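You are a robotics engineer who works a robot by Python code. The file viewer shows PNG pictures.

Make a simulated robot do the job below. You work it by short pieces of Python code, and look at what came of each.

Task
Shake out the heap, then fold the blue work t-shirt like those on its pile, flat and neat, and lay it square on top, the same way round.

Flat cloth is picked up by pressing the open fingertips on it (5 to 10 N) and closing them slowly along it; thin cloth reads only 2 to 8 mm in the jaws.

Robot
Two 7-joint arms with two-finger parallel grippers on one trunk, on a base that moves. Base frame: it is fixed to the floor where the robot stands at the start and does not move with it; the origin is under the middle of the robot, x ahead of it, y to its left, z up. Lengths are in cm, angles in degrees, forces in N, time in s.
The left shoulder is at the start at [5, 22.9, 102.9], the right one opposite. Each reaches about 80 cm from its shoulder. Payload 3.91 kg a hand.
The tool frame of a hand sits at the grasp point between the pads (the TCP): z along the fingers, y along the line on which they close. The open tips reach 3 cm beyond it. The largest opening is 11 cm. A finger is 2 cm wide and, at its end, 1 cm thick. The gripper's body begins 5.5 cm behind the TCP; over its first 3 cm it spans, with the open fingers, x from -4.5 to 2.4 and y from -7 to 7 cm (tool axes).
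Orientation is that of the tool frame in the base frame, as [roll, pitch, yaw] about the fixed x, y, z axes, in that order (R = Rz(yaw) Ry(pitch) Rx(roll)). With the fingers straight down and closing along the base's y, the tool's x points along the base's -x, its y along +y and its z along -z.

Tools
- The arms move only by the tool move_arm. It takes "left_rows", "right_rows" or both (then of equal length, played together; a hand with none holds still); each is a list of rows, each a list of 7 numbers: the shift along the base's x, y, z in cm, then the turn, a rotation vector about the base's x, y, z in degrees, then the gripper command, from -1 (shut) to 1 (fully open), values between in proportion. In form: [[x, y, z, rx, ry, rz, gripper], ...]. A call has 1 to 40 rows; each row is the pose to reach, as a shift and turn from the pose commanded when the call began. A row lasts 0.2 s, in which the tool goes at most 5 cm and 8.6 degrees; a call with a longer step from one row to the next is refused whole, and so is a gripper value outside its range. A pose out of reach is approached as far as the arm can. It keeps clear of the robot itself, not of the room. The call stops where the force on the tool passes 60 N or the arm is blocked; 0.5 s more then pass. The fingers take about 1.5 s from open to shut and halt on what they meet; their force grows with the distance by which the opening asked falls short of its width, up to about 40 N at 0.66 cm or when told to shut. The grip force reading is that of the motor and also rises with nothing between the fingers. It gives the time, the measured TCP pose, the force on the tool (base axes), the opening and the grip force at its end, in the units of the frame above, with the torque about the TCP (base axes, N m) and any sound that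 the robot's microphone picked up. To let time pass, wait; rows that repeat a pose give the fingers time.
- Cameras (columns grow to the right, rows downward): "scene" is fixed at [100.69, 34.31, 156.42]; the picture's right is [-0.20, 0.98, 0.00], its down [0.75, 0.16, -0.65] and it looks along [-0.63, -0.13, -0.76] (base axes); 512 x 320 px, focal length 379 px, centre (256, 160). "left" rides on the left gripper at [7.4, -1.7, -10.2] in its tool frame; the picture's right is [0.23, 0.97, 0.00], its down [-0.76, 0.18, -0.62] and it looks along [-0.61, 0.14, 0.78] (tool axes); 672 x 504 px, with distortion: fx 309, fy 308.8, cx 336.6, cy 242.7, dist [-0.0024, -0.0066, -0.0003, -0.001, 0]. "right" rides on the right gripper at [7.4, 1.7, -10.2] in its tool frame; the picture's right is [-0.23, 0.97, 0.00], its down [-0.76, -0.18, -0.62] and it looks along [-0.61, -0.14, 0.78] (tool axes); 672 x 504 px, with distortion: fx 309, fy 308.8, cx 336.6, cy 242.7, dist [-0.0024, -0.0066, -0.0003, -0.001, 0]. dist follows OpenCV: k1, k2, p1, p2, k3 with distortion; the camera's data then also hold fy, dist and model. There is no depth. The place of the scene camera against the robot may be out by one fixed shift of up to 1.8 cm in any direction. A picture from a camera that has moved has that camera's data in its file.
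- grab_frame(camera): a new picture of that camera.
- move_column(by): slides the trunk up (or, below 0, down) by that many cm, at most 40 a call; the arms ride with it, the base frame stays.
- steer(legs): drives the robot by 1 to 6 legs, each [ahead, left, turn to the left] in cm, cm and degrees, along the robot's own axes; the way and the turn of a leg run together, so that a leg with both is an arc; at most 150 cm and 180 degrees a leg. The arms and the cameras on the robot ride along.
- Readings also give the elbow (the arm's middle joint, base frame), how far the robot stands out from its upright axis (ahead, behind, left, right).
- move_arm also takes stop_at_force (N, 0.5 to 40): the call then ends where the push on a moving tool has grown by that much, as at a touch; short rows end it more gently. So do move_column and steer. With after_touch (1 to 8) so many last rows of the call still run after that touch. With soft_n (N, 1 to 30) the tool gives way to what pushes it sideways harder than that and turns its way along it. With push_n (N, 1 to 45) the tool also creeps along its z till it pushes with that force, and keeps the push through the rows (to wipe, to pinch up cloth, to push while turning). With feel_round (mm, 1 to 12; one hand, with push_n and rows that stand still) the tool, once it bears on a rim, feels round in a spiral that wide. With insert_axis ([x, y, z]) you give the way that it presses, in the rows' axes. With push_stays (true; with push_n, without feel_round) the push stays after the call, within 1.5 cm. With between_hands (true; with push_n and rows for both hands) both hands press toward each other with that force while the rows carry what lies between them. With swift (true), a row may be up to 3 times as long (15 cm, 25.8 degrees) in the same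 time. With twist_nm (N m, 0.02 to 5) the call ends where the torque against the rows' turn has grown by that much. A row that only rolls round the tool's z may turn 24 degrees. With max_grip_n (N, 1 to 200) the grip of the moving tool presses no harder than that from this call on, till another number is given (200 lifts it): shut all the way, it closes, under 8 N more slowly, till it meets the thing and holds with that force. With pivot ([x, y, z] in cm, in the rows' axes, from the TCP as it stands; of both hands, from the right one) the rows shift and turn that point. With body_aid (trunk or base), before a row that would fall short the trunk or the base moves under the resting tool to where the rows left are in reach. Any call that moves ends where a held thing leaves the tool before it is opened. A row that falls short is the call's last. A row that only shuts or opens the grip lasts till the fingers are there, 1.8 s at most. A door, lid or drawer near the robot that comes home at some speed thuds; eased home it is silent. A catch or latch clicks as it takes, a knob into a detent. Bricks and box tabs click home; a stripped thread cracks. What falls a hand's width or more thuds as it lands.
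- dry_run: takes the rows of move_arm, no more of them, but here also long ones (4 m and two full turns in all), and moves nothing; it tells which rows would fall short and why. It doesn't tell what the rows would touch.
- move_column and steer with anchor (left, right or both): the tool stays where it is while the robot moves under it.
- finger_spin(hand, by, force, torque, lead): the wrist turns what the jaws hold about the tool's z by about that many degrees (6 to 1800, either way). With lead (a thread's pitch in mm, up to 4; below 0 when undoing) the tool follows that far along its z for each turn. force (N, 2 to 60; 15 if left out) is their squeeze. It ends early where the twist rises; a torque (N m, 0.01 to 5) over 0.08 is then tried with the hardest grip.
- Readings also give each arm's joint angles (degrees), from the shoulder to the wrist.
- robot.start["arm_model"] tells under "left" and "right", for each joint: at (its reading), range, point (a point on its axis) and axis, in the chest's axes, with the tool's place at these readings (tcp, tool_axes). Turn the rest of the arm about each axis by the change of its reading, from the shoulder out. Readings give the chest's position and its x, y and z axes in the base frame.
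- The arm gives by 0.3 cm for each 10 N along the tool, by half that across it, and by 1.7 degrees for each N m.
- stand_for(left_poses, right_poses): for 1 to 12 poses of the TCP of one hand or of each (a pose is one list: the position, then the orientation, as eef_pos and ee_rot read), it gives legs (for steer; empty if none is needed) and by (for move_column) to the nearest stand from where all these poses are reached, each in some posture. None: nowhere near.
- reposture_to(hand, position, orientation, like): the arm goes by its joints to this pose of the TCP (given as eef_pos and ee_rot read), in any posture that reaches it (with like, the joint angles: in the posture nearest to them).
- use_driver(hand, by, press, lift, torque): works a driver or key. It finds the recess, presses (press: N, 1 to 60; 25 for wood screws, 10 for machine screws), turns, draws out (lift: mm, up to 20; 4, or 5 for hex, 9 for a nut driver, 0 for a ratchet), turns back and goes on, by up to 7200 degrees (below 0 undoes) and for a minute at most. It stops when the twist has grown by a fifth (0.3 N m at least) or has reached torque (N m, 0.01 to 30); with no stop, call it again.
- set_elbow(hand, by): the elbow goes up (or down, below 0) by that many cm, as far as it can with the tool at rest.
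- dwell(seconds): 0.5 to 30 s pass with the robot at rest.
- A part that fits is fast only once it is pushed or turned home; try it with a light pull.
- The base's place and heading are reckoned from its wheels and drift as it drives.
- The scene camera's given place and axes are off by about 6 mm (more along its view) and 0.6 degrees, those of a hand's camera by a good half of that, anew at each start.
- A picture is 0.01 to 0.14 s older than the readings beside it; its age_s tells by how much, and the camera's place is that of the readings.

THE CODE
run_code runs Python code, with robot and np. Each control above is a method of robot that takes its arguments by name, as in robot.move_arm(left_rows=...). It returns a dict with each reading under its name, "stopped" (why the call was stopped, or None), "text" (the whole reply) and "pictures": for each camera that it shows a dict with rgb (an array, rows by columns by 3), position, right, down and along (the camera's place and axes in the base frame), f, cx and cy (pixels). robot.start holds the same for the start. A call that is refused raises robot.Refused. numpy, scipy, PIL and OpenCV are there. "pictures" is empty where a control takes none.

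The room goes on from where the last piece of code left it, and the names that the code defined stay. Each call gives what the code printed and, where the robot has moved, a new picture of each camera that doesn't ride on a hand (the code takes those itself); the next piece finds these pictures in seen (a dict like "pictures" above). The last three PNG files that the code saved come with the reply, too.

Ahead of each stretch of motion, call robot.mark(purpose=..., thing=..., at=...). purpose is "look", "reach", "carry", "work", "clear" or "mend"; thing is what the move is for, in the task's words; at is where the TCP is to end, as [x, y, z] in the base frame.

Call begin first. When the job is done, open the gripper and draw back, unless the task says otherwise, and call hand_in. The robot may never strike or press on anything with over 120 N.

Request:
begin()

```text
The code runs in /workdir/runs/start0.
time_s: 0.0
left_eef_pos: [34.94, 37.4, 112.98]
left_ee_rot: [-179.5, -0.3, -179.9]
left_wrist_force: [0.0, 0.0, 0.0]
left_wrist_torque: [0.0, 0.0, 0.0]
left_finger_gap: 11.02
left_grasp_force: 0.1
left_joint angles: [1.0, 135.1, 17.7, 94.7, 138.0, -100.1, 16.2]
left_elbow: [6.51, 44.3, 125.41]
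right_eef_pos: [35.3, 3.44, 114.78]
right_ee_rot: [-180.0, 0.0, 179.6]
right_wrist_force: [0.0, 0.0, 0.0]
right_wrist_torque: [0.0, 0.0, 0.0]
right_finger_gap: 11.02
right_grasp_force: 0.0
right_joint angles: [144.7, 4.8, -103.1, 75.7, -35.7, 97.9, -111.3]
right_elbow: [23.29, -23.5, 128.0]
trunk travel left (down, up): [-24.9, 25.4]
robot x, y, heading: [-0.02, -0.03, -0.0]
stands out: [40.0, 30.0, 51.0, 30.0]
chest position: [-0.01, 0.0, 102.91]
chest axes: [[1.0, 0.0, 0.0], [0.0, 1.0, 0.0], [0.0, 0.0, 1.0]]
at 0 s; pictures: scene
```

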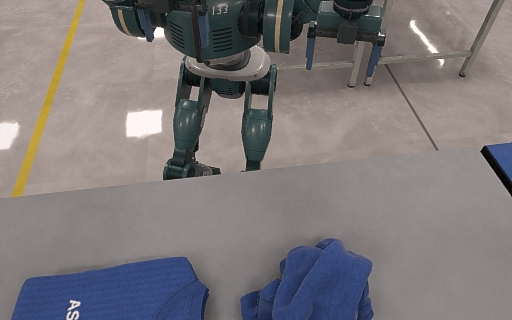

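```python
from PIL import Image
import cv2, json
def save(p,name,s=1):
    im=Image.fromarray(p['rgb'])
    if s!=1: im=im.resize((int(im.width*s),int(im.height*s)),Image.LANCZOS)
    im.save(name)
def grab(c):
    r=robot.grab_frame(camera=c)
    return r['pictures'][c]
P={c:grab(c) for c in ['scene','left','right']}
save(P['scene'],'s.png',2);save(P['left'],'l.png',1.5);save(P['right'],'r.png',1.5)
for c in P: print(c,{k:v for k,v in P[c].items() if k!='rgb'})
print({k:v for k,v in robot.start.items() if k not in('pictures','text')})
```

```text
scene {'position': array([100.69,  34.31, 156.42]), 'right': array([-0.2033,  0.9791,  0.    ]), 'down': array([ 0.7467,  0.1551, -0.6469]), 'along': array([-0.6333, -0.1315, -0.7626]), 'f': 378.6, 'cx': 256.0, 'cy': 160.0, 'age_s': 0.054}
left {'position': array([ 27.59,  35.76, 123.28]), 'right': array([-0.2284,  0.9736, -0.0081]), 'down': array([0.7641, 0.1843, 0.6182]), 'along': array([ 0.6034,  0.1351, -0.786 ]), 'f': 309.0, 'cx': 336.6, 'cy': 242.7, 'fy': 308.8, 'dist': array([-0.0024, -0.0066, -0.0003, -0.001 ,  0.    ]), 'model': 'radial', 'age_s': 0.035}
right {'position': array([ 27.96,   5.2 , 124.98]), 'right': array([ 2.349e-01,  9.721e-01, -8.000e-04]), 'down': array([ 0.7596, -0.1831,  0.6241]), 'along': array([ 0.6065, -0.1471, -0.7814]), 'f': 309.0, 'cx': 336.6, 'cy': 242.7, 'fy': 308.8, 'dist': array([-0.0024, -0.0066, -0.0003, -0.001 ,  0.    ]), 'model': 'radial', 'age_s': 0.025}
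{'stopped': None, 'time_s': 0.0, 'left_eef_pos': [34.94, 37.4, 112.98], 'left_ee_rot': [-179.5, -0.3, -179.9], 'left_wrist_force': [0.0, 0.0, 0.0], 'left_wrist_torque': [0.0, 0.0, 0.0], 'left_finger_gap': 11.02, 'left_grasp_force': 0.1, 'left_joint angles': [1.0, 135.1, 17.7, 94.7, 138.0, -100.1, 16.2], 'left_elbow': [6.51, 44.3, 125.41], 'right_eef_pos': [35.3, 3.44, 114.78], 'right_ee_rot': [-180.0, 0.0, 179.6], 'right_wrist_force': [0.0, 0.0, 0.0], 'right_wrist_torque': [0.0, 0.0, 0.0], 'right_finger_gap': 11.02, 'right_grasp_force': 0.0, 'right_joint angles': [144.7, 4.8, -103.1, 75.7, -35.7, 97.9, -111.3], 'right_elbow': [23.29, -23.5, 128.0], 'trunk travel left (down, up)': [-24.9, 25.4], 'robot x, y, heading': [-0.02, -0.03, -0.0], 'stands out': [40.0, 30.0, 51.0, 30.0], 'chest position': [-0.01, 0.0, 102.91], 'chest axes': [[1.0, 0.0, 0.0], [0.0, 1.0, 0.0], [0.0, 0.0, 1.0]], 'arm_model': {'left': {'at': [1.03, 135.14, 17.66, 94.7, 137.96, -100.08, 16.22], 'range': [[-66.0, 170.0], [-23.0, 147.0], [-147.0, 147.0], [2.0, 144.0], [-164.0, 164.0], [-115.0, 115.0], [-172.0, 172.0]], 'point': [[5.0, 16.46, 0.0], [5.0, 22.9, 0.0], [4.88, 29.46, 6.59], [6.5, 44.33, 22.43], [15.72, 43.09, 25.54], [35.03, 37.54, 29.05], [35.0, 37.5, 23.55]], 'axis': [[0.0, -1.0, 0.0], [0.9998, 0.0, 0.018], [0.0128, -0.7053, -0.7088], [0.3155, 0.6755, -0.6665], [-0.9467, 0.2722, -0.1722], [-0.2779, -0.9606, 0.0092], [0.0052, 0.0081, 1.0]], 'slides': [False, False, False, False, False, False, False], 'tcp': [34.93, 37.39, 10.05], 'tool_axes': [[-1.0, -0.0015, 0.0053], [-0.0015, 1.0, -0.0081], [-0.0052, -0.0081, -1.0]]}, 'right': {'at': [144.71, 4.76, -103.07, 75.69, -35.69, 97.95, -111.27], 'range': [[-66.0, 170.0], [-23.0, 147.0], [-147.0, 147.0], [2.0, 144.0], [-164.0, 164.0], [-115.0, 115.0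], [-172.0, 172.0]], 'point': [[5.0, -16.46, 0.0], [5.0, -22.9, 0.0], [10.35, -23.67, 7.56], [23.31, -23.53, 25.09], [27.83, -15.34, 28.02], [35.31, 3.43, 30.85], [35.3, 3.43, 25.35]], 'axis': [[0.0, -1.0, 0.0], [0.8162, 0.0, -0.5777], [0.5758, -0.0831, 0.8134], [-0.7842, 0.2254, 0.5781], [0.3664, 0.9201, 0.1384], [-0.9291, 0.3699, 0.0004], [-0.0003, 0.0003, -1.0]], 'slides': [False, False, False, False, False, False, False], 'tcp': [35.3, 3.43, 11.85], 'tool_axes': [[-1.0, 0.0077, 0.0003], [0.0077, 1.0, 0.0003], [-0.0003, 0.0003, -1.0]]}}}
at 0 s; pictures: s.png, l.png, r.png
```

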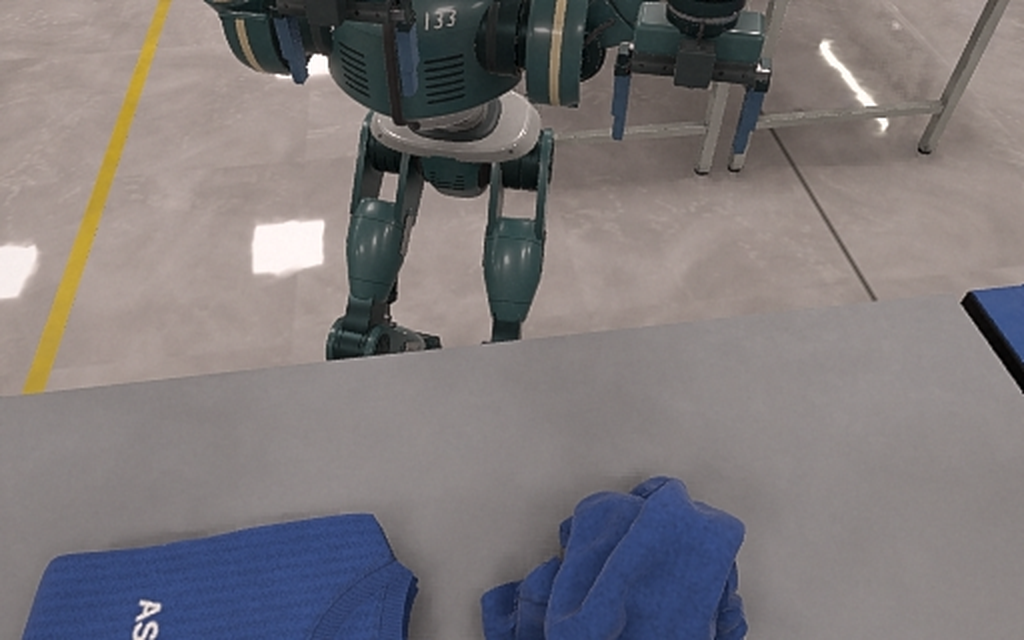

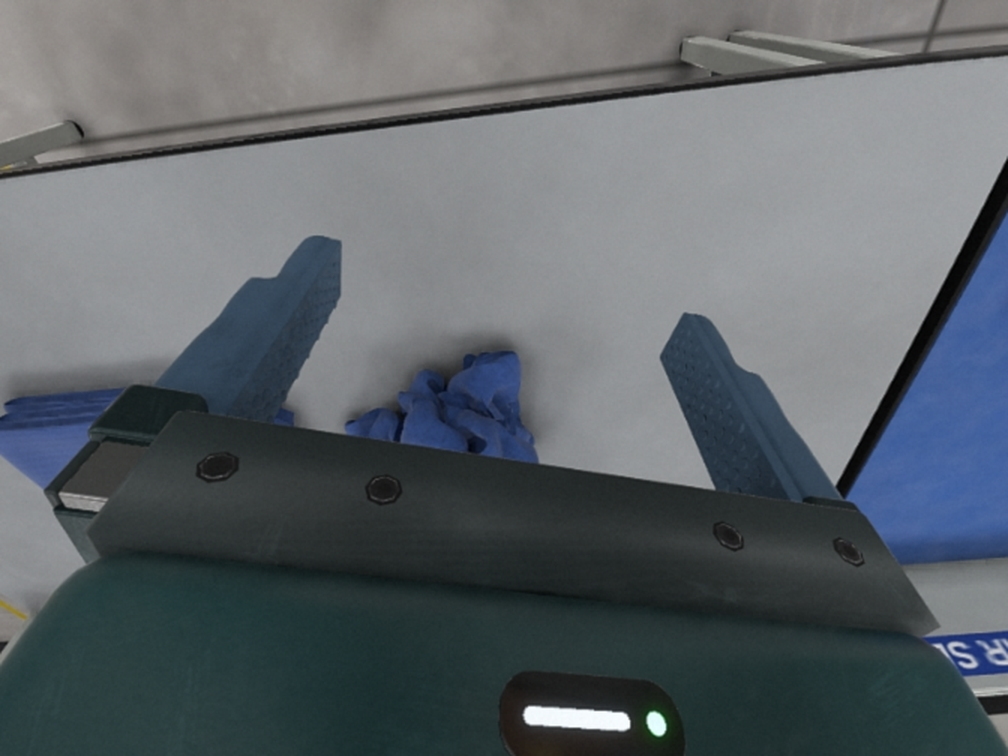

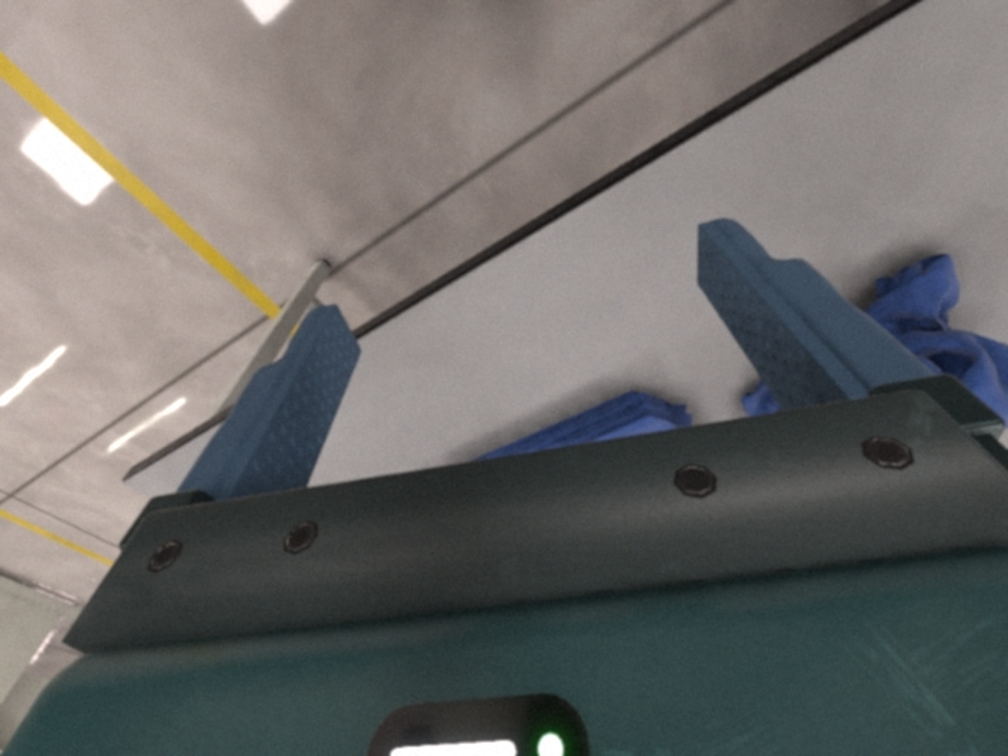

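```python
def ray(p,u,v):
    fx=p['f'];fy=p.get('fy',fx)
    if 'dist' in p:
        K=np.array([[fx,0,p['cx']],[0,fy,p['cy']],[0,0,1]])
        x,y=cv2.undistortPoints(np.array([[[u,v]]],float),K,np.array(p['dist']))[0,0]
    else: x=(u-p['cx'])/fx;y=(v-p['cy'])/fy
    d=np.array(p['along'])+x*np.array(p['right'])+y*np.array(p['down'])
    return d/np.linalg.norm(d)
def hit(p,u,v,z):
    d=ray(p,u,v);o=np.array(p['position']);return o+d*(z-o[2])/d[2]
def proj(p,X):
    X=np.asarray(X,float);d=X-np.array(p['position'])
    z=d@np.array(p['along']);x=d@np.array(p['right'])/z;y=d@np.array(p['down'])/z
    if 'dist' in p:
        k1,k2,p1,p2,k3=p['dist'];r2=np.minimum(x*x+y*y,4)
        f=1+k1*r2+k2*r2*r2
        x,y=x*f+2*p1*x*y+p2*(r2+2*x*x),y*f+p1*(r2+2*y*y)+2*p2*x*y
    u=p['cx']+p['f']*x;v=p['cy']+p.get('fy',p['f'])*y
    u=np.where(z>0,u,-1e4);v=np.where(z>0,v,-1e4)
    return np.stack([u,v],-1)
def tri(obs):
    A=np.zeros((3,3));b=np.zeros(3)
    for p,u,v in obs:
        d=ray(p,u,v);M=np.eye(3)-np.outer(d,d);A+=M;b+=M@np.array(p['position'])
    X=np.linalg.solve(A,b)
    return X.round(2),[round(float(np.linalg.norm(np.cross(X-p['position'],ray(p,u,v)))),2) for p,u,v in obs]
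for z in (70,75,80,85,90):
    print(z,[hit(P['scene'],u/2,v/2,z).round(1)[:2] for u,v in[(0,397),(500,343),(960,297)]],
      [hit(P['left'],u/1.5,v/1.5,z).round(1)[:2] for u,v in[(5,177),(500,113),(1000,56)]],
      [hit(P['right'],u/1.5,v/1.5,z).round(1)[:2] for u,v in[(130,478),(360,335),(915,5)]])
print(tri([(P['scene'],376/2,515/2),(P['right'],635/1.5,392/1.5)]))
print(tri([(P['scene'],660/2,478/2),(P['right'],940/1.5,256/1.5),(P['left'],505/1.5,352/1.5)]))
```

```text
70 [array([ 56.9, -46.8]), array([33.6, 18.6]), array([10.4, 85.8])] [array([ 55.5, -16.1]), array([36.7, 37. ]), array([20.3, 83. ])] [array([ 80.9, -80.9]), array([ 60.5, -24.2]), array([37.4, 42.9])]
75 [array([ 59.4, -42.1]), array([37.5, 19.5]), array([15.6, 82.9])] [array([ 52.9, -11.3]), array([35.8, 36.8]), array([20.9, 78.5])] [array([ 76.1, -73. ]), array([ 57.5, -21.6]), array([36.5, 39.5])]
80 [array([ 62. , -37.4]), array([41.4, 20.4]), array([20.8, 79.9])] [array([50.3, -6.4]), array([35. , 36.7]), array([21.6, 74.1])] [array([ 71.3, -65.2]), array([ 54.6, -18.9]), array([35.7, 36.1])]
85 [array([ 64.5, -32.7]), array([45.2, 21.3]), array([26.1, 76.9])] [array([47.7, -1.5]), array([34.1, 36.6]), array([22.3, 69.7])] [array([ 66.5, -57.4]), array([ 51.6, -16.2]), array([34.8, 32.6])]
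90 [array([ 67. , -28.1]), array([49.1, 22.2]), array([31.3, 73.9])] [array([45.1,  3.4]), array([33.3, 36.5]), array([23. , 65.2])] [array([ 61.7, -49.6]), array([ 48.7, -13.5]), array([34. , 29.2])]
(array([68.68, 12.38, 82.52]), [0.67, 0.67])
(array([57.7 , 42.34, 82.26]), [0.46, 0.38, 0.24])
at 0 s; pictures: none, as the robot has not moved
```

```python
th=np.radians(19.4)
EA=np.array([np.cos(th),np.sin(th),0]);EB=np.array([-np.sin(th),np.cos(th),0]);EZ=np.array([0,0,1.])
def W(a,b,z): return a*EA+b*EB+z*EZ
def T(X): X=np.asarray(X,float);return np.array([X@EA,X@EB,X@EZ]).T
def ortho(p,z,a0=30,a1=130,b0=-80,b1=80,s=6,grid=10):
    A,B=np.meshgrid(np.arange(a1,a0,-1/s),np.arange(b1,b0,-1/s),indexing='ij')
    X=A[...,None]*EA+B[...,None]*EB+z*EZ
    uv=proj(p,X).astype(np.float32)
    im=cv2.remap(np.ascontiguousarray(p['rgb']),uv[...,0],uv[...,1],cv2.INTER_CUBIC)
    if grid:
        ov=im.copy()
        for a in range(int(np.ceil(a0/grid)*grid),int(a1)+1,grid):
            r=int((a1-a)*s);cv2.line(ov,(0,r),(im.shape[1],r),(255,255,0),1);cv2.putText(im,str(a),(2,r-2),0,.4,(255,255,0),1);cv2.putText(ov,str(a),(2,r-2),0,.4,(255,255,0),1)
        for b in range(int(np.ceil(b0/grid)*grid),int(b1)+1,grid):
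            c=int((b1-b)*s);cv2.line(ov,(c,0),(c,im.shape[0]),(255,255,0),1);cv2.putText(im,str(b),(c+2,12),0,.4,(255,255,0),1);cv2.putText(ov,str(b),(c+2,12),0,.4,(255,255,0),1)
        im=cv2.addWeighted(im,.72,ov,.28,0)
    return im
for c in P: Image.fromarray(ortho(P[c],79.5,a1=140,b0=-100,b1=100,s=5)).save('o_'+c+'.png')
print(T(P['scene']['position']))
```

```text
[106.36953786  -1.08333498 156.42      ]
at 0 s; pictures: o_scene.png, o_left.png, o_right.png
```

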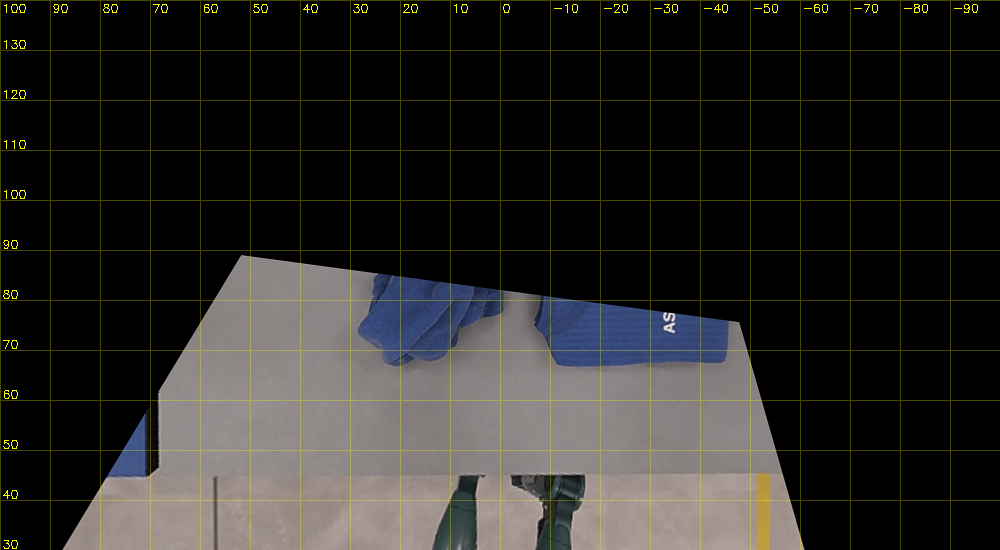

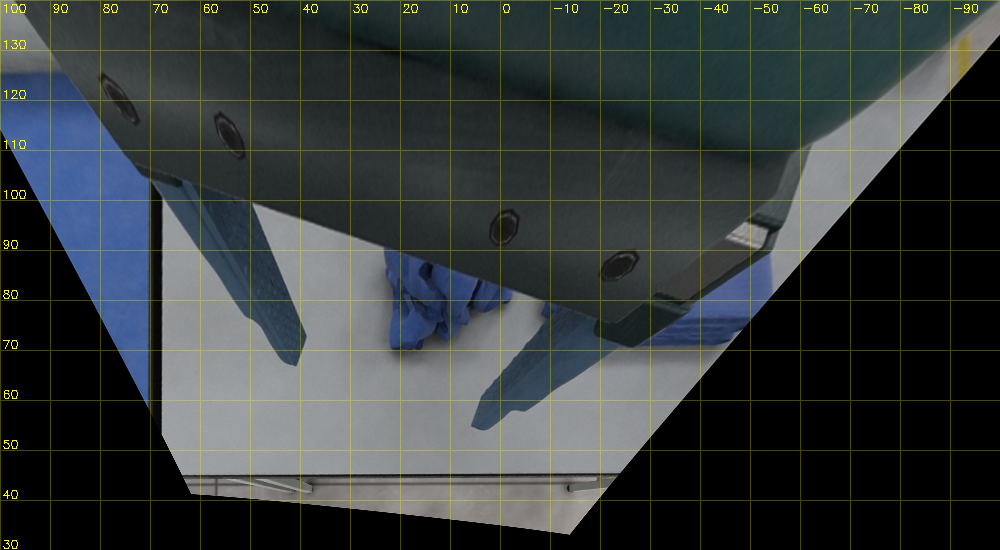

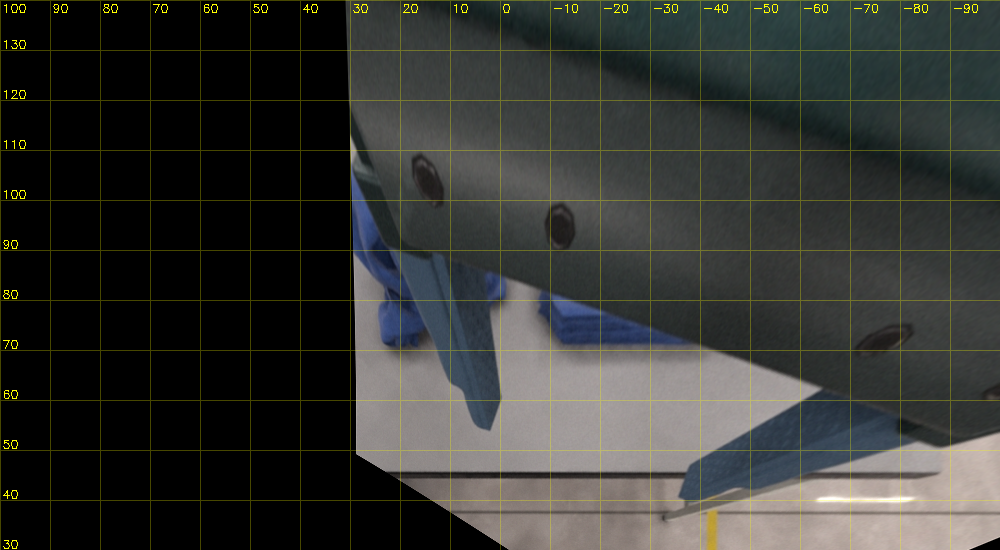

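```python
from scipy.spatial.transform import Rotation as R
p=P['scene']
im=np.array(Image.fromarray(p['rgb'][0:200,110:330]).resize((1100,1000),Image.LANCZOS))
for z in (0,20,40,60,70,80,90,103):
    for x in (0,10,20):
        u,v=proj(p,[x,0,z]);q=(int((u-110)*5),int(v*5))
        cv2.circle(im,q,3,(255,0,0) if x==0 else (255,255,0),-1);cv2.putText(im,f'{x},{z}',q,0,.45,(255,255,255),1)
Image.fromarray(im).save('s.png')
def rpy(M): return R.from_matrix(M).as_euler('xyz',degrees=True)
down=R.from_euler('xyz',[180,0,180+19.4],degrees=True)
for a in (70,80,90,100):
    print(a,robot.stand_for(left_poses=[list(W(a,35,82))+[180,0,199.4]],right_poses=[list(W(a,0,82))+[180,0,199.4]]))
```

```text
70 {'stopped': None, 'text': 'legs: [[15.0, 30.0, 0.0]]\nby: 0.0', 'legs': [[15.0, 30.0, 0.0]], 'by': 0.0, 'pictures': {}}
80 {'stopped': None, 'text': 'legs: [[22.5, 22.5, 0.0], [0.0, 0.0, 15.0]]\nby: 0.0', 'legs': [[22.5, 22.5, 0.0], [0.0, 0.0, 15.0]], 'by': 0.0, 'pictures': {}}
90 {'stopped': None, 'text': 'legs: [[22.5, 30.0, 0.0], [0.0, 0.0, 15.0]]\nby: 0.0', 'legs': [[22.5, 30.0, 0.0], [0.0, 0.0, 15.0]], 'by': 0.0, 'pictures': {}}
100 {'stopped': None, 'text': 'legs: None\nby: None', 'legs': None, 'by': None, 'pictures': {}}
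at 0 s; pictures: scene, s.png
```

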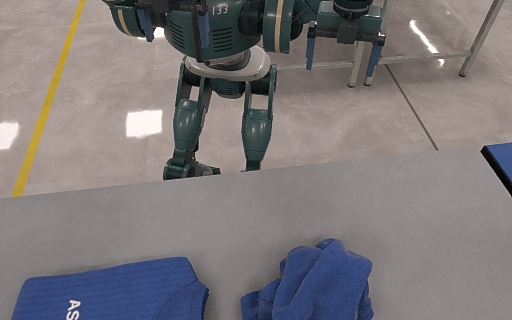

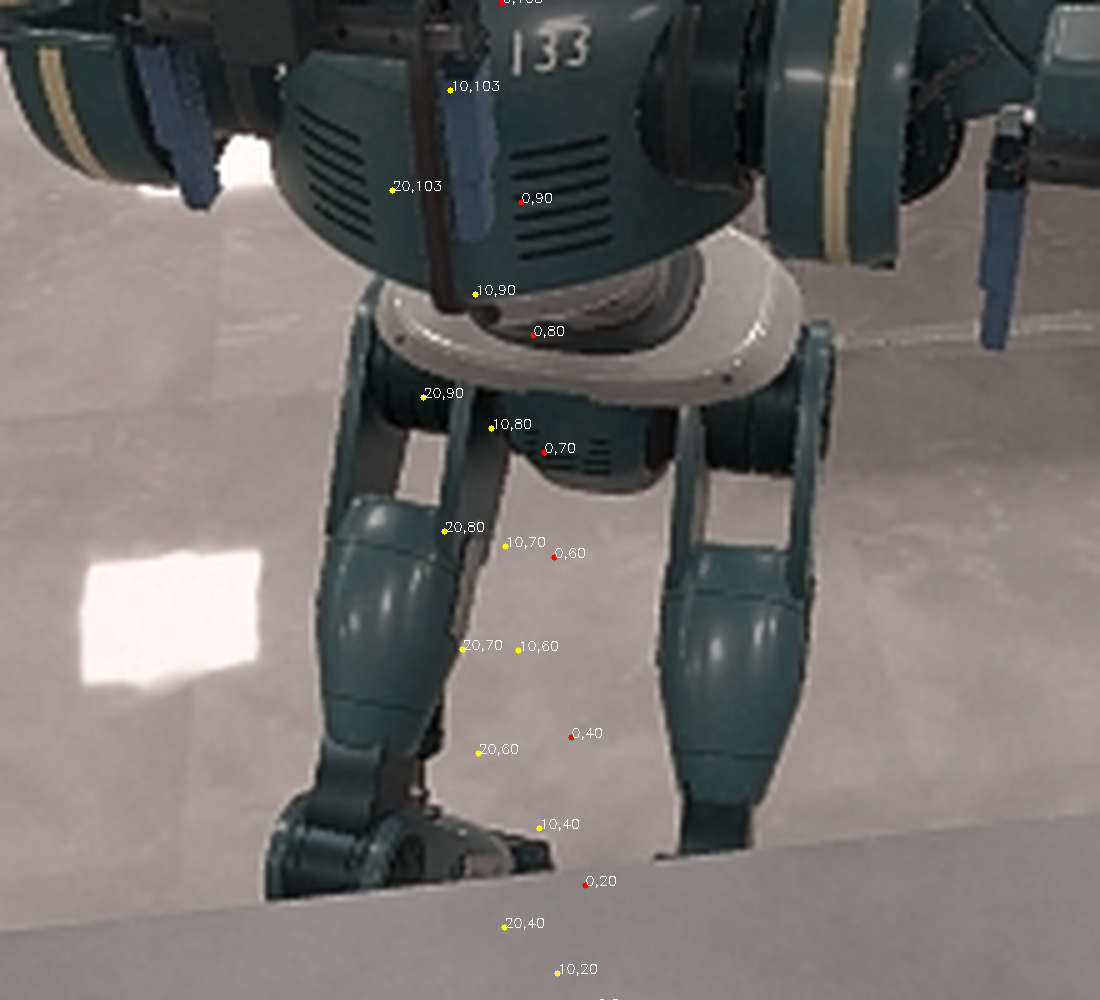

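```python
S={}
def upd(r,quiet=False):
    S.update({k:v for k,v in r.items() if k not in('pictures','text')})
    if not quiet:
        print('t',S['time_s'],'stopped',r.get('stopped'))
        for h in('left','right'):
            print(' ',h,'T',T(S[h+'_eef_pos']).round(1),'rpy',S[h+'_ee_rot'],'F',S[h+'_wrist_force'],'gap',S[h+'_finger_gap'],'gf',S[h+'_grasp_force'],'J',S[h+'_joint angles'])
        x,y,hd=S['robot x, y, heading'];print('  base',T([x,y,0]).round(1)[:2],hd,'chest z',S['chest position'][2])
        for l in r['text'].split('\n'):
            if not any(l.startswith(k) for k in list(S.keys())): print('  >',l)
    return r
upd(robot.start,True)
robot.mark(purpose='reach',thing='heap (blue work t-shirt)',at=[float(v) for v in W(61,15,115)])
r=upd(robot.steer(legs=[[23.3,16.0,19.4]]))
def shots(s=1.5,flip=True):
    global P
    P={c:grab(c) for c in ['scene','left','right']}
    for c in('left','right'):
        im=Image.fromarray(P[c]['rgb']).resize((int(672*s),int(504*s)),Image.LANCZOS)
        (im.rotate(180) if flip else im).save(c[0]+'.png')
    return P
shots();P1=P
```

```text
t 2.1 stopped None
  left T [ 60.9  48.5 113. ] rpy [-179.5, -0.3, -160.9] F [-0.2, 0.0, -0.3] gap 11.02 gf 0.0 J [1.0, 135.1, 17.7, 94.7, 138.0, -100.1, 16.2]
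  right T [ 61.1  14.6 114.8] rpy [-180.0, 0.0, -161.4] F [0.0, 0.2, 0.2] gap 11.02 gf 0.1 J [144.7, 4.8, -103.1, 75.7, -35.7, 98.0, -111.3]
  base [25.7 11.1] 19.0 chest z 102.92
at 2 s; pictures: scene, l.png, r.png
```

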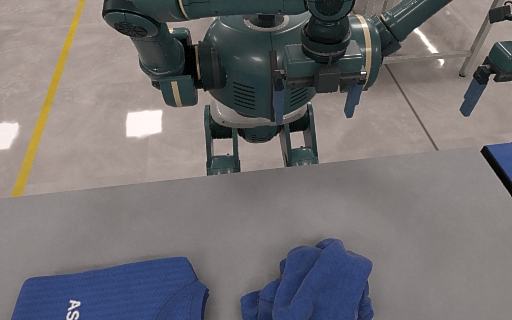

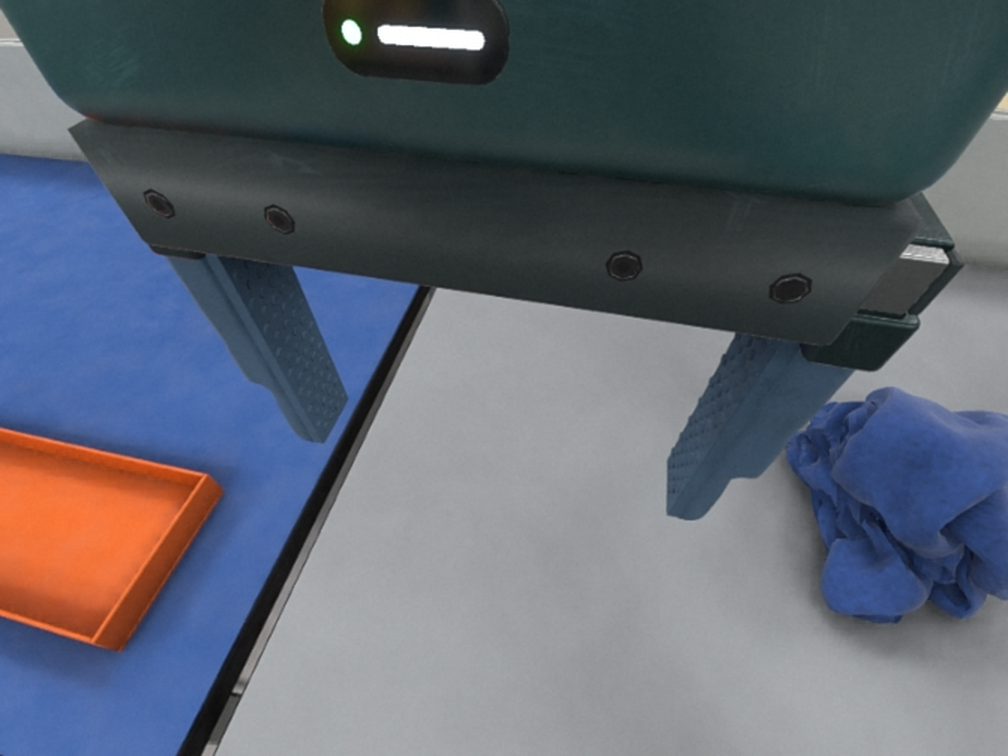

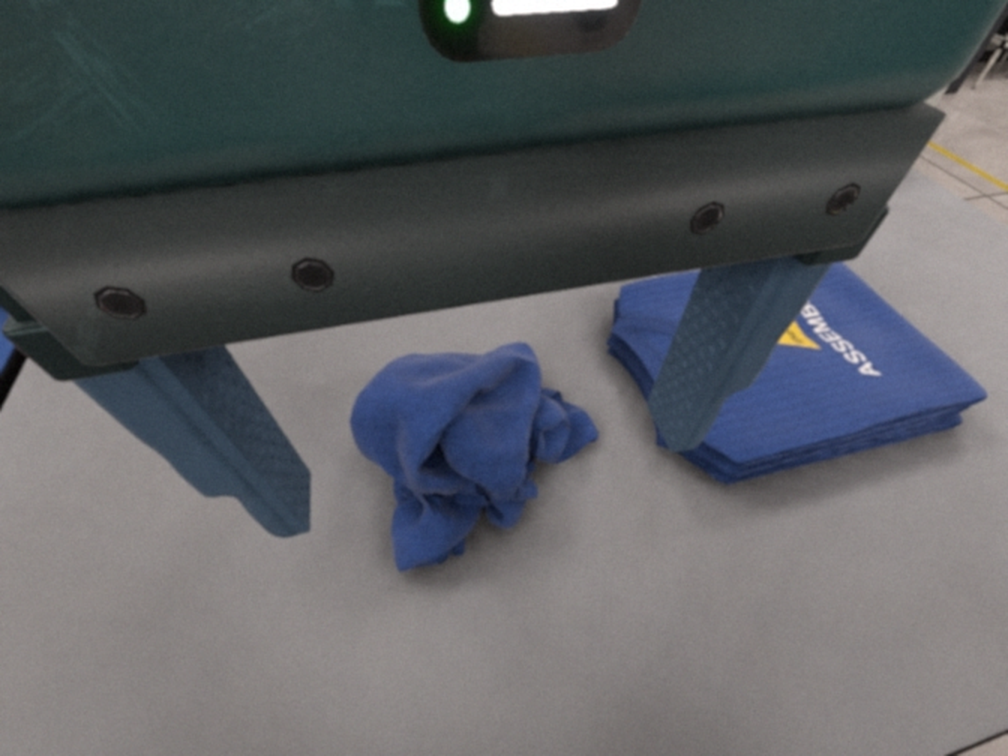

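```python
RT=R.from_euler('z',19.4,degrees=True)
R0=R.from_euler('xyz',[180,0,180],degrees=True)
def ori(yaw=0,tilt=0,spin=0,side=0):
    # spin about own axis (as seen from above), then tilt fingers forward (+a), side (+b), then yaw; table axes
    return RT*R.from_euler('z',yaw,degrees=True)*R.from_euler('x',side,degrees=True)*R.from_euler('y',-tilt,degrees=True)*R.from_euler('z',spin,degrees=True)*R0
G={'left':1.0,'right':1.0}
def cur(h): return np.array(S[h+'_eef_pos'],float),R.from_euler('xyz',S[h+'_ee_rot'],degrees=True)
def curT(h): return T(cur(h)[0])
def build(keys,v=4.0,w=7.5,ease=True):
    # keys: list of dicts {'left':(posT,rot,grip),'right':(...),'n':rows}; None keeps
    hands=[h for h in('left','right') if any(h in k for k in keys)]
    st={h:[*cur(h),G[h]] for h in hands};base={h:cur(h) for h in hands}
    rows={h:[] for h in hands}
    for k in keys:
        tg={};n=1
        for h in hands:
            p,q,g=k.get(h,(None,None,None))
            tg[h]=[st[h][0] if p is None else W(*p),st[h][1] if q is None else q,st[h][2] if g is None else g]
            d=np.linalg.norm(tg[h][0]-st[h][0]);an=np.degrees((tg[h][1]*st[h][1].inv()).magnitude())
            n=max(n,int(np.ceil(d/k.get('v',v)-1e-6)),int(np.ceil(an/k.get('w',w)-1e-6)))
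        n=max(n,k.get('n',0))
        for i in range(1,n+1):
            f=i/n
            for h in hands:
                p=st[h][0]+(tg[h][0]-st[h][0])*f
                q=R.from_rotvec((tg[h][1]*st[h][1].inv()).as_rotvec()*f)*st[h][1]
                g=st[h][2]+(tg[h][2]-st[h][2])*f
                rows[h].append([*map(float,p-base[h][0]),*map(float,np.degrees((q*base[h][1].inv()).as_rotvec())),float(np.clip(g,-1,1))])
        st=tg
    return {h+'_rows':rows[h] for h in hands}
def dry(keys,**kw):
    r=robot.dry_run(**build(keys,**kw));print('DRY:',r['text']);return r
def go(keys,v=4.0,w=7.5,**kw):
    rows=build(keys,v,w)
    r=robot.move_arm(**rows,**kw)
    for h in('left','right'):
        if h+'_rows' in rows: G[h]=rows[h+'_rows'][-1][6]
    return upd(r)
def mark(purpose,thing,pT): robot.mark(purpose=purpose,thing=thing,at=[round(float(x),1) for x in W(*pT)])
k=[{'left':((72,22,114),ori(0,0),1),'right':((72,-22,114),ori(0,5),1)}]
dry(k)
```

```text
DRY: left hand would fall short: row 8, 9, 10 (row 8: joint 2, 6 at its end (1 is at the shoulder); short by 1.1 cm and 0.0 degrees; another posture of the arm reaches the last pose; with body_aid the robot looks for a place from which the rows are in reach)
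at 2 s; pictures: scene
```

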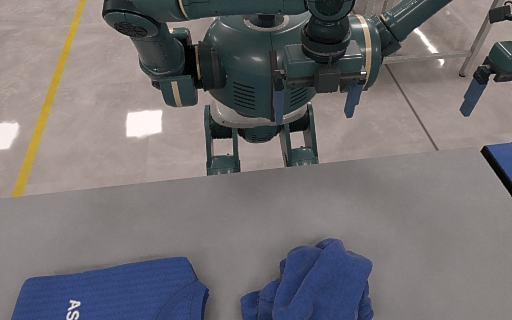

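```python
from scipy.optimize import least_squares
AM=robot.start['arm_model']
def fk(h,q,full=False):
    m=AM[h];Rm=np.eye(3);t=np.zeros(3);pts=[]
    for i in range(7):
        ax=np.array(m['axis'][i]);ax=ax/np.linalg.norm(ax);p=np.array(m['point'][i])
        pts.append(Rm@p+t)
        a=np.radians(q[i]-m['at'][i]);K=np.array([[0,-ax[2],ax[1]],[ax[2],0,-ax[0]],[-ax[1],ax[0],0]])
        Ri=np.eye(3)+np.sin(a)*K+(1-np.cos(a))*K@K
        t=Rm@(p-Ri@p)+t;Rm=Rm@Ri
    pos=Rm@np.array(m['tcp'])+t;M=Rm@np.array(m['tool_axes']).T
    return (pos,M,pts) if full else (pos,M)
def chest(base=None,z=None):
    if base is None:
        c=np.array(S['chest position'],float);A=np.array(S['chest axes']).T
    else:
        c=W(base[0],base[1],0);c[2]=S['chest position'][2];A=R.from_euler('z',19.4+base[2],degrees=True).as_matrix()
    if z is not None:c[2]=z
    return c,A
def ik(h,pT,rot,q0,base=None,z=None,wreg=.003):
    c,A=chest(base,z);p=A.T@(W(*pT)-c);M=A.T@rot.as_matrix()
    rg=np.array(AM[h]['range']);q0=np.clip(q0,rg[:,0]+1.1,rg[:,1]-1.1)
    def f(q):
        pp,MM=fk(h,q);return np.r_[pp-p,R.from_matrix(MM@M.T).as_rotvec()*30,wreg*(q-q0)]
    s=least_squares(f,q0,bounds=(rg[:,0]+1,rg[:,1]-1),max_nfev=60)
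    e=f(s.x);el=T(A@fk(h,s.x,True)[2][3]+c)
    return s.x.round(0),round(float(np.linalg.norm(e[:3])),1),round(float(np.degrees(np.linalg.norm(e[3:6])/30)),1),el.round(0)
for h in('left','right'):
    p,M=fk(h,S[h+'_joint angles']);c,A=chest();print(A@p+c,S[h+'_eef_pos'],rpy(A@M))
    print(h,'zero',[np.round(x,1) for x in fk(h,np.zeros(7),True)[2]],fk(h,np.zeros(7))[1].round(2))
for z in(103,115,125):
  for h,b in(('left',25),('right',-10)):
    for pT in((72,b,114),(80,b,82),(55,b,82)):
        print(z,h,pT,ik(h,pT,ori(),S[h+'_joint angles'],z=z),ik(h,pT,ori(),[40,40,-30,80,60,-60,0] if h=='left' else [40,40,-30,80,-60,60,0],z=z))
```

```text
[ 41.34680488  65.97725112 112.98815604] [41.36, 66.01, 113.03] [-179.48917043   -0.307724   -160.97500955]
left zero [array([ 5. , 16.5,  0. ]), array([ 5. , 22.9,  0. ]), array([ 5. , 22.9, -9.3]), array([  7. ,  22.9, -31. ]), array([  5. ,  22.9, -40.6]), array([  5. ,  22.9, -61. ]), array([  5. ,  22.9, -66.5])] [[-1. -0.  0.]
 [-0.  1. -0.]
 [-0. -0. -1.]]
[ 52.77803679  33.96894138 114.78177481] [52.75, 34.02, 114.78] [-1.79999481e+02 -1.60126361e-02 -1.61457611e+02]
right zero [array([  5. , -16.5,   0. ]), array([  5. , -22.9,   0. ]), array([  5. , -22.9,  -9.3]), array([  7. , -22.9, -31. ]), array([  5. , -22.9, -40.6]), array([  5. , -22.9, -61. ]), array([  5. , -22.9, -66.5])] [[-1.  0. -0.]
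 [ 0.  1. -0.]
 [ 0. -0. -1.]]
103 left (72, 25, 114) (array([ -53.,  146.,   90.,   83.,  119., -109.,   55.]), 3.3, 3.7, array([ 53.,  50., 119.])) (array([ 126.,   25.,  -90.,   72.,  118., -114.,   53.]), 0.0, 0.0, array([ 54.,  46., 120.]))
103 left (80, 25, 82) (array([-65., 146.,  54.,  94., 110., -63.,  50.]), 5.2, 5.7, array([ 56.,  50., 113.])) (array([  62.,   18.,  -46.,   78.,   54., -113.,   42.]), 0.0, 0.0, array([58., 42., 90.]))
103 left (55, 25, 82) (array([-54., 146.,  49., 137.,  98., -56.,  91.]), 0.0, 0.0, array([ 53.,  50., 117.])) (array([  54.,   39.,  -58.,  137.,   76., -114.,   88.]), 0.0, 0.0, array([52., 53., 89.]))
103 right (72, -10, 114) (array([ 140.,   32., -114.,   74.,  -52.,  106., -142.]), 0.0, 0.0, array([ 49., -26., 123.])) (array([ 130.,   34.,  -96.,   74.,  -62.,  114., -136.]), 0.0, 0.0, array([ 51., -27., 120.]))
103 right (80, -10, 82) (array([ 111.,   30., -129.,   79.,  -65.,   67., -142.]), 0.0, 0.0, array([ 57., -26., 112.])) (array([  77.,   35.,  -72.,   79., -103.,   98., -139.]), 0.0, 0.0, array([ 56., -28.,  97.]))
103 right (55, -10, 82) (array([ 126.,   55., -134.,  140.,  -87.,   66., -104.]), 0.0, 0.0, array([ 47., -36., 113.])) (array([  54.,   59.,  -56.,  140., -100.,  105., -106.]), 0.0, 0.0, array([ 45., -37.,  94.]))
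115 left (72, 25, 114) (array([ -65.,  146.,   88.,   91.,  111., -101.,   60.]), 0.4, 0.4, array([ 55.,  50., 126.])) (array([ 100.,   31.,  -71.,   90.,  100., -114.,   63.]), 0.0, 0.0, array([ 58.,  48., 120.]))
115 left (80, 25, 82) (array([-65., 146.,  39., 100., 107., -43.,  51.]), 10.2, 8.7, array([ 56.,  50., 125.])) (array([  51.,   17.,  -48.,   71.,   46., -100.,   37.]), 0.0, 0.0, array([55., 42., 97.]))
115 left (55, 25, 82) (array([-65., 146.,  34., 135.,  75., -43.,  97.]), 3.9, 3.2, array([ 56.,  50., 125.])) (array([  21.,   33.,  -48.,  130.,   41., -113.,   65.]), 0.0, 0.0, array([42., 50., 91.]))
115 right (72, -10, 114) (array([ 134.,   39., -120.,   92.,  -57.,   90., -136.]), 0.0, 0.0, array([ 49., -30., 132.])) (array([ 102.,   41.,  -73.,   92.,  -80.,  114., -126.]), 0.0, 0.0, array([ 54., -31., 120.]))
115 right (80, -10, 82) (array([  98.,   26., -133.,   73.,  -69.,   55., -142.]), 0.0, 0.0, array([ 59., -24., 117.])) (array([  68.,   33.,  -79.,   73., -107.,   83., -141.]), 0.0, 0.0, array([ 56., -27., 105.]))
115 right (55, -10, 82) (array([ 102.,   50., -137.,  133., -112.,   57.,  -94.]), 0.0, 0.0, array([ 51., -35., 118.])) (array([  45.,   60.,  -73.,  133., -121.,   88., -110.]), 0.0, 0.0, array([ 43., -37., 103.]))
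125 left (72, 25, 114) (array([-64., 146.,  70.,  98., 111., -83.,  60.]), 0.0, 0.0, array([ 55.,  50., 136.])) (array([  79.,   32.,  -61.,   98.,   84., -114.,   64.]), 0.0, 0.0, array([ 58.,  49., 121.]))
125 left (80, 25, 82) (array([-65., 146.,  29., 104., 104., -31.,  53.]), 16.5, 10.7, array([ 56.,  51., 135.])) (array([ 46.,  13., -50.,  57.,  41., -86.,  31.]), 0.0, 0.0, array([ 54.,  39., 105.]))
125 left (55, 25, 82) (array([-65., 146.,  21., 132.,  65., -30.,  98.]), 11.0, 6.4, array([ 55.,  51., 134.])) (array([ 11.,  32., -50., 117.,  29., -98.,  56.]), 0.0, 0.0, array([37., 49., 99.]))
125 right (72, -10, 114) (array([ 127.,   40., -126.,  100.,  -64.,   77., -133.]), 0.0, 0.0, array([ 51., -30., 139.])) (array([  79.,   42.,  -60.,  100.,  -95.,  113., -126.]), 0.0, 0.0, array([ 54., -31., 121.]))
125 right (80, -10, 82) (array([  84.,   20., -133.,   59.,  -69.,   48., -147.]), 0.0, 0.0, array([ 60., -21., 120.])) (array([  61.,   27.,  -84.,   59., -109.,   71., -146.]), 0.0, 0.0, array([ 56., -24., 111.]))
125 right (55, -10, 82) (array([  83.,   45., -135.,  119., -126.,   51.,  -91.]), 0.0, 0.0, array([ 53., -33., 121.])) (array([  41.,   55.,  -85.,  119., -132.,   74., -111.]), 0.0, 0.0, array([ 43., -36., 111.]))
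at 2 s; pictures: none, as the robot has not moved
```

```python
mark('reach','heap (blue work t-shirt)',(72,22,116))
upd(robot.move_column(by=15),True)
P2={c:grab(c) for c in('left','right')}
go([{'right':((72,-22,120),ori(0,3),1)}])
q=ik('left',(72,20,116),ori(),[115,35,-100,90,90,-95,50]);print(q)
r=upd(robot.reposture_to(hand='left',position=[float(x) for x in W(72,20,116)],orientation=[float(x) for x in ori().as_euler('xyz',degrees=True)],like=[float(x) for x in q[0]]))
P3=shots()
```

```text
t 7.1 stopped None
  left T [ 61.   48.6 128. ] rpy [-179.5, -0.3, -160.9] F [0.1, 0.3, 0.1] gap 11.02 gf 0.1 J [1.0, 135.2, 17.7, 94.6, 138.0, -100.1, 16.2]
  right T [ 72. -22. 120.] rpy [179.9, 2.6, -160.6] F [0.0, 0.0, 0.0] gap 11.02 gf 0.0 J [137.8, 52.5, -119.7, 87.6, -64.4, 99.0, -150.3]
  base [25.9 11.6] 19.1 chest z 117.91
(array([114.,  26., -92.,  88., 112., -99.,  64.]), 0.0, 0.0, array([ 57.,  46., 130.]))
t 12.1 stopped None
  left T [ 72.  20. 116.] rpy [-179.9, -0.1, -160.7] F [0.2, 0.2, 0.1] gap 11.02 gf 0.0 J [114.6, 25.6, -92.9, 88.1, 112.1, -98.3, 63.7]
  right T [ 72. -22. 120.] rpy [179.9, 3.1, -160.6] F [0.3, 0.1, 0.1] gap 11.02 gf 0.0 J [137.6, 52.9, -119.3, 88.1, -64.9, 98.8, -150.0]
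  base [25.9 11.6] 19.1 chest z 117.99
at 12 s; pictures: scene, l.png, r.png
```

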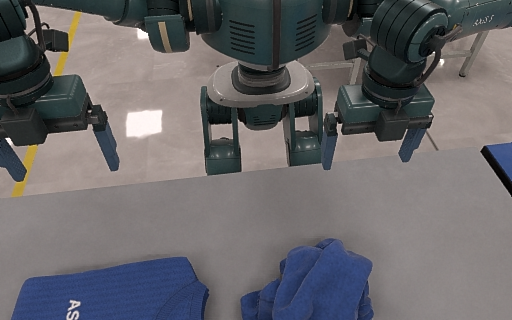

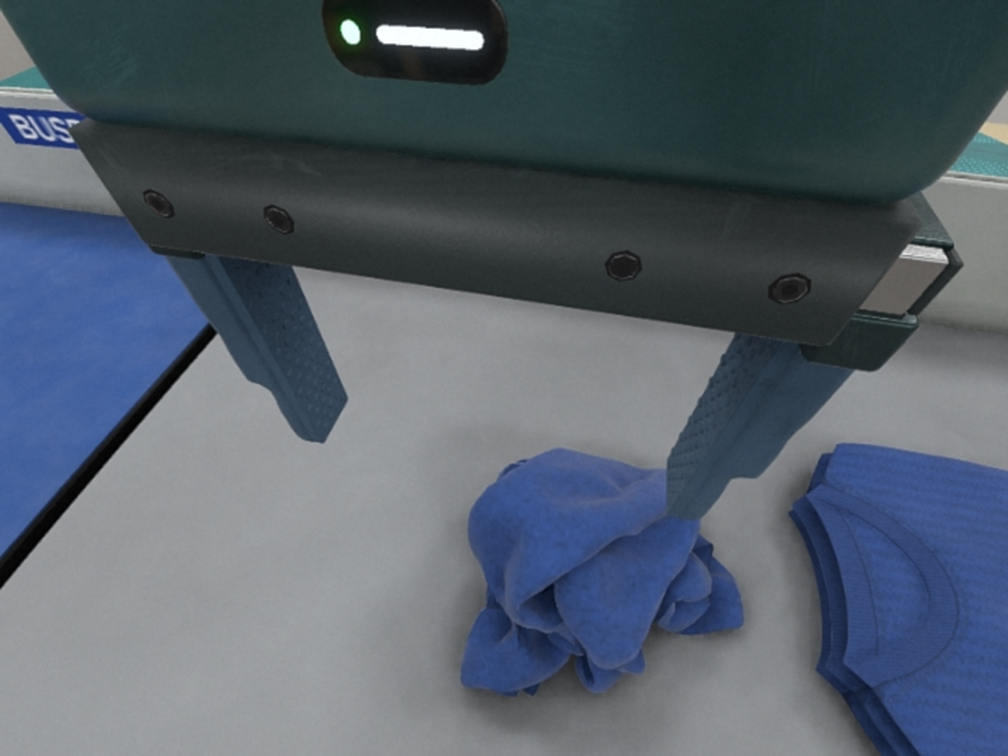

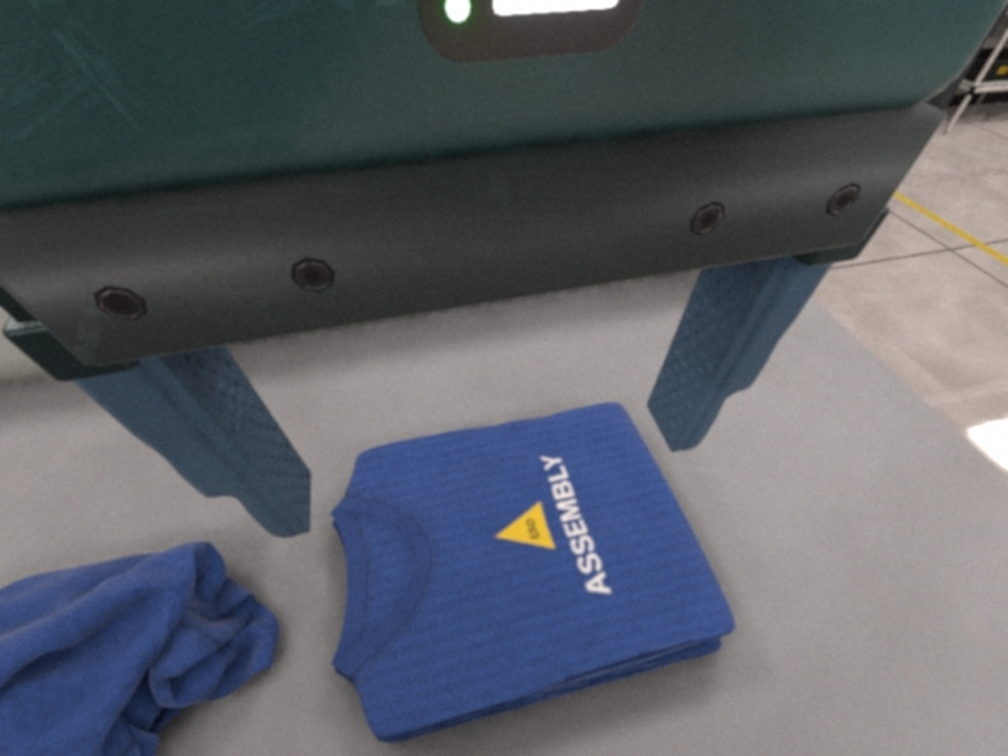

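```python
def uv(p,x,y,s=1.5): return (p,671.5-(x+.5)/s,503.5-(y+.5)/s)   # from flipped, scaled picture
def triT(obs):
    X,e=tri(obs);return T(X).round(1),e
print('near right corner',triT([uv(P3['right'],734,628),uv(P1['right'],986,396),(P['scene'],52/2,559/2)]))
print('near left corner',triT([uv(P3['right'],380,737),uv(P1['right'],742,463),(P['scene'],376/2,515/2)]))
print('far left',triT([uv(P3['right'],360,454),uv(P3['left'],837,444),uv(P1['right'],622,287)]))
print('far right',triT([uv(P3['right'],620,404),uv(P1['right'],843,264)]))
print('A',triT([uv(P3['right'],611,594),uv(P1['right'],881,374)]))
print('tri corner',triT([uv(P3['right'],556,549),uv(P1['right'],819,349)]))
Image.fromarray(ortho(P3['right'],83.5,a0=60,a1=110,b0=-55,b1=5,s=16,grid=5)).save('o1.png')
Image.fromarray(ortho(P3['left'],85,a0=60,a1=110,b0=-20,b1=40,s=16,grid=5)).save('o2.png')
Image.fromarray(ortho(P3['left'],79.5,a0=40,a1=150,b0=-60,b1=100,s=6,grid=10)).save('o3.png')
```

```text
near right corner (array([ 70.7, -41.7,  85.7]), [0.34, 0.2, 0.51])
near left corner (array([ 70. , -11. ,  85.4]), [0.4, 0.65, 0.98])
far left (array([ 97.4, -10.6,  85.2]), [0.28, 0.49, 0.53])
far right (array([ 94.9, -41.9,  86.6]), [0.91, 0.91])
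A (array([ 75.8, -32.6,  86.1]), [0.19, 0.19])
tri corner (array([ 81.3, -29.2,  85.4]), [0.2, 0.2])
at 12 s; pictures: o1.png, o2.png, o3.png
```

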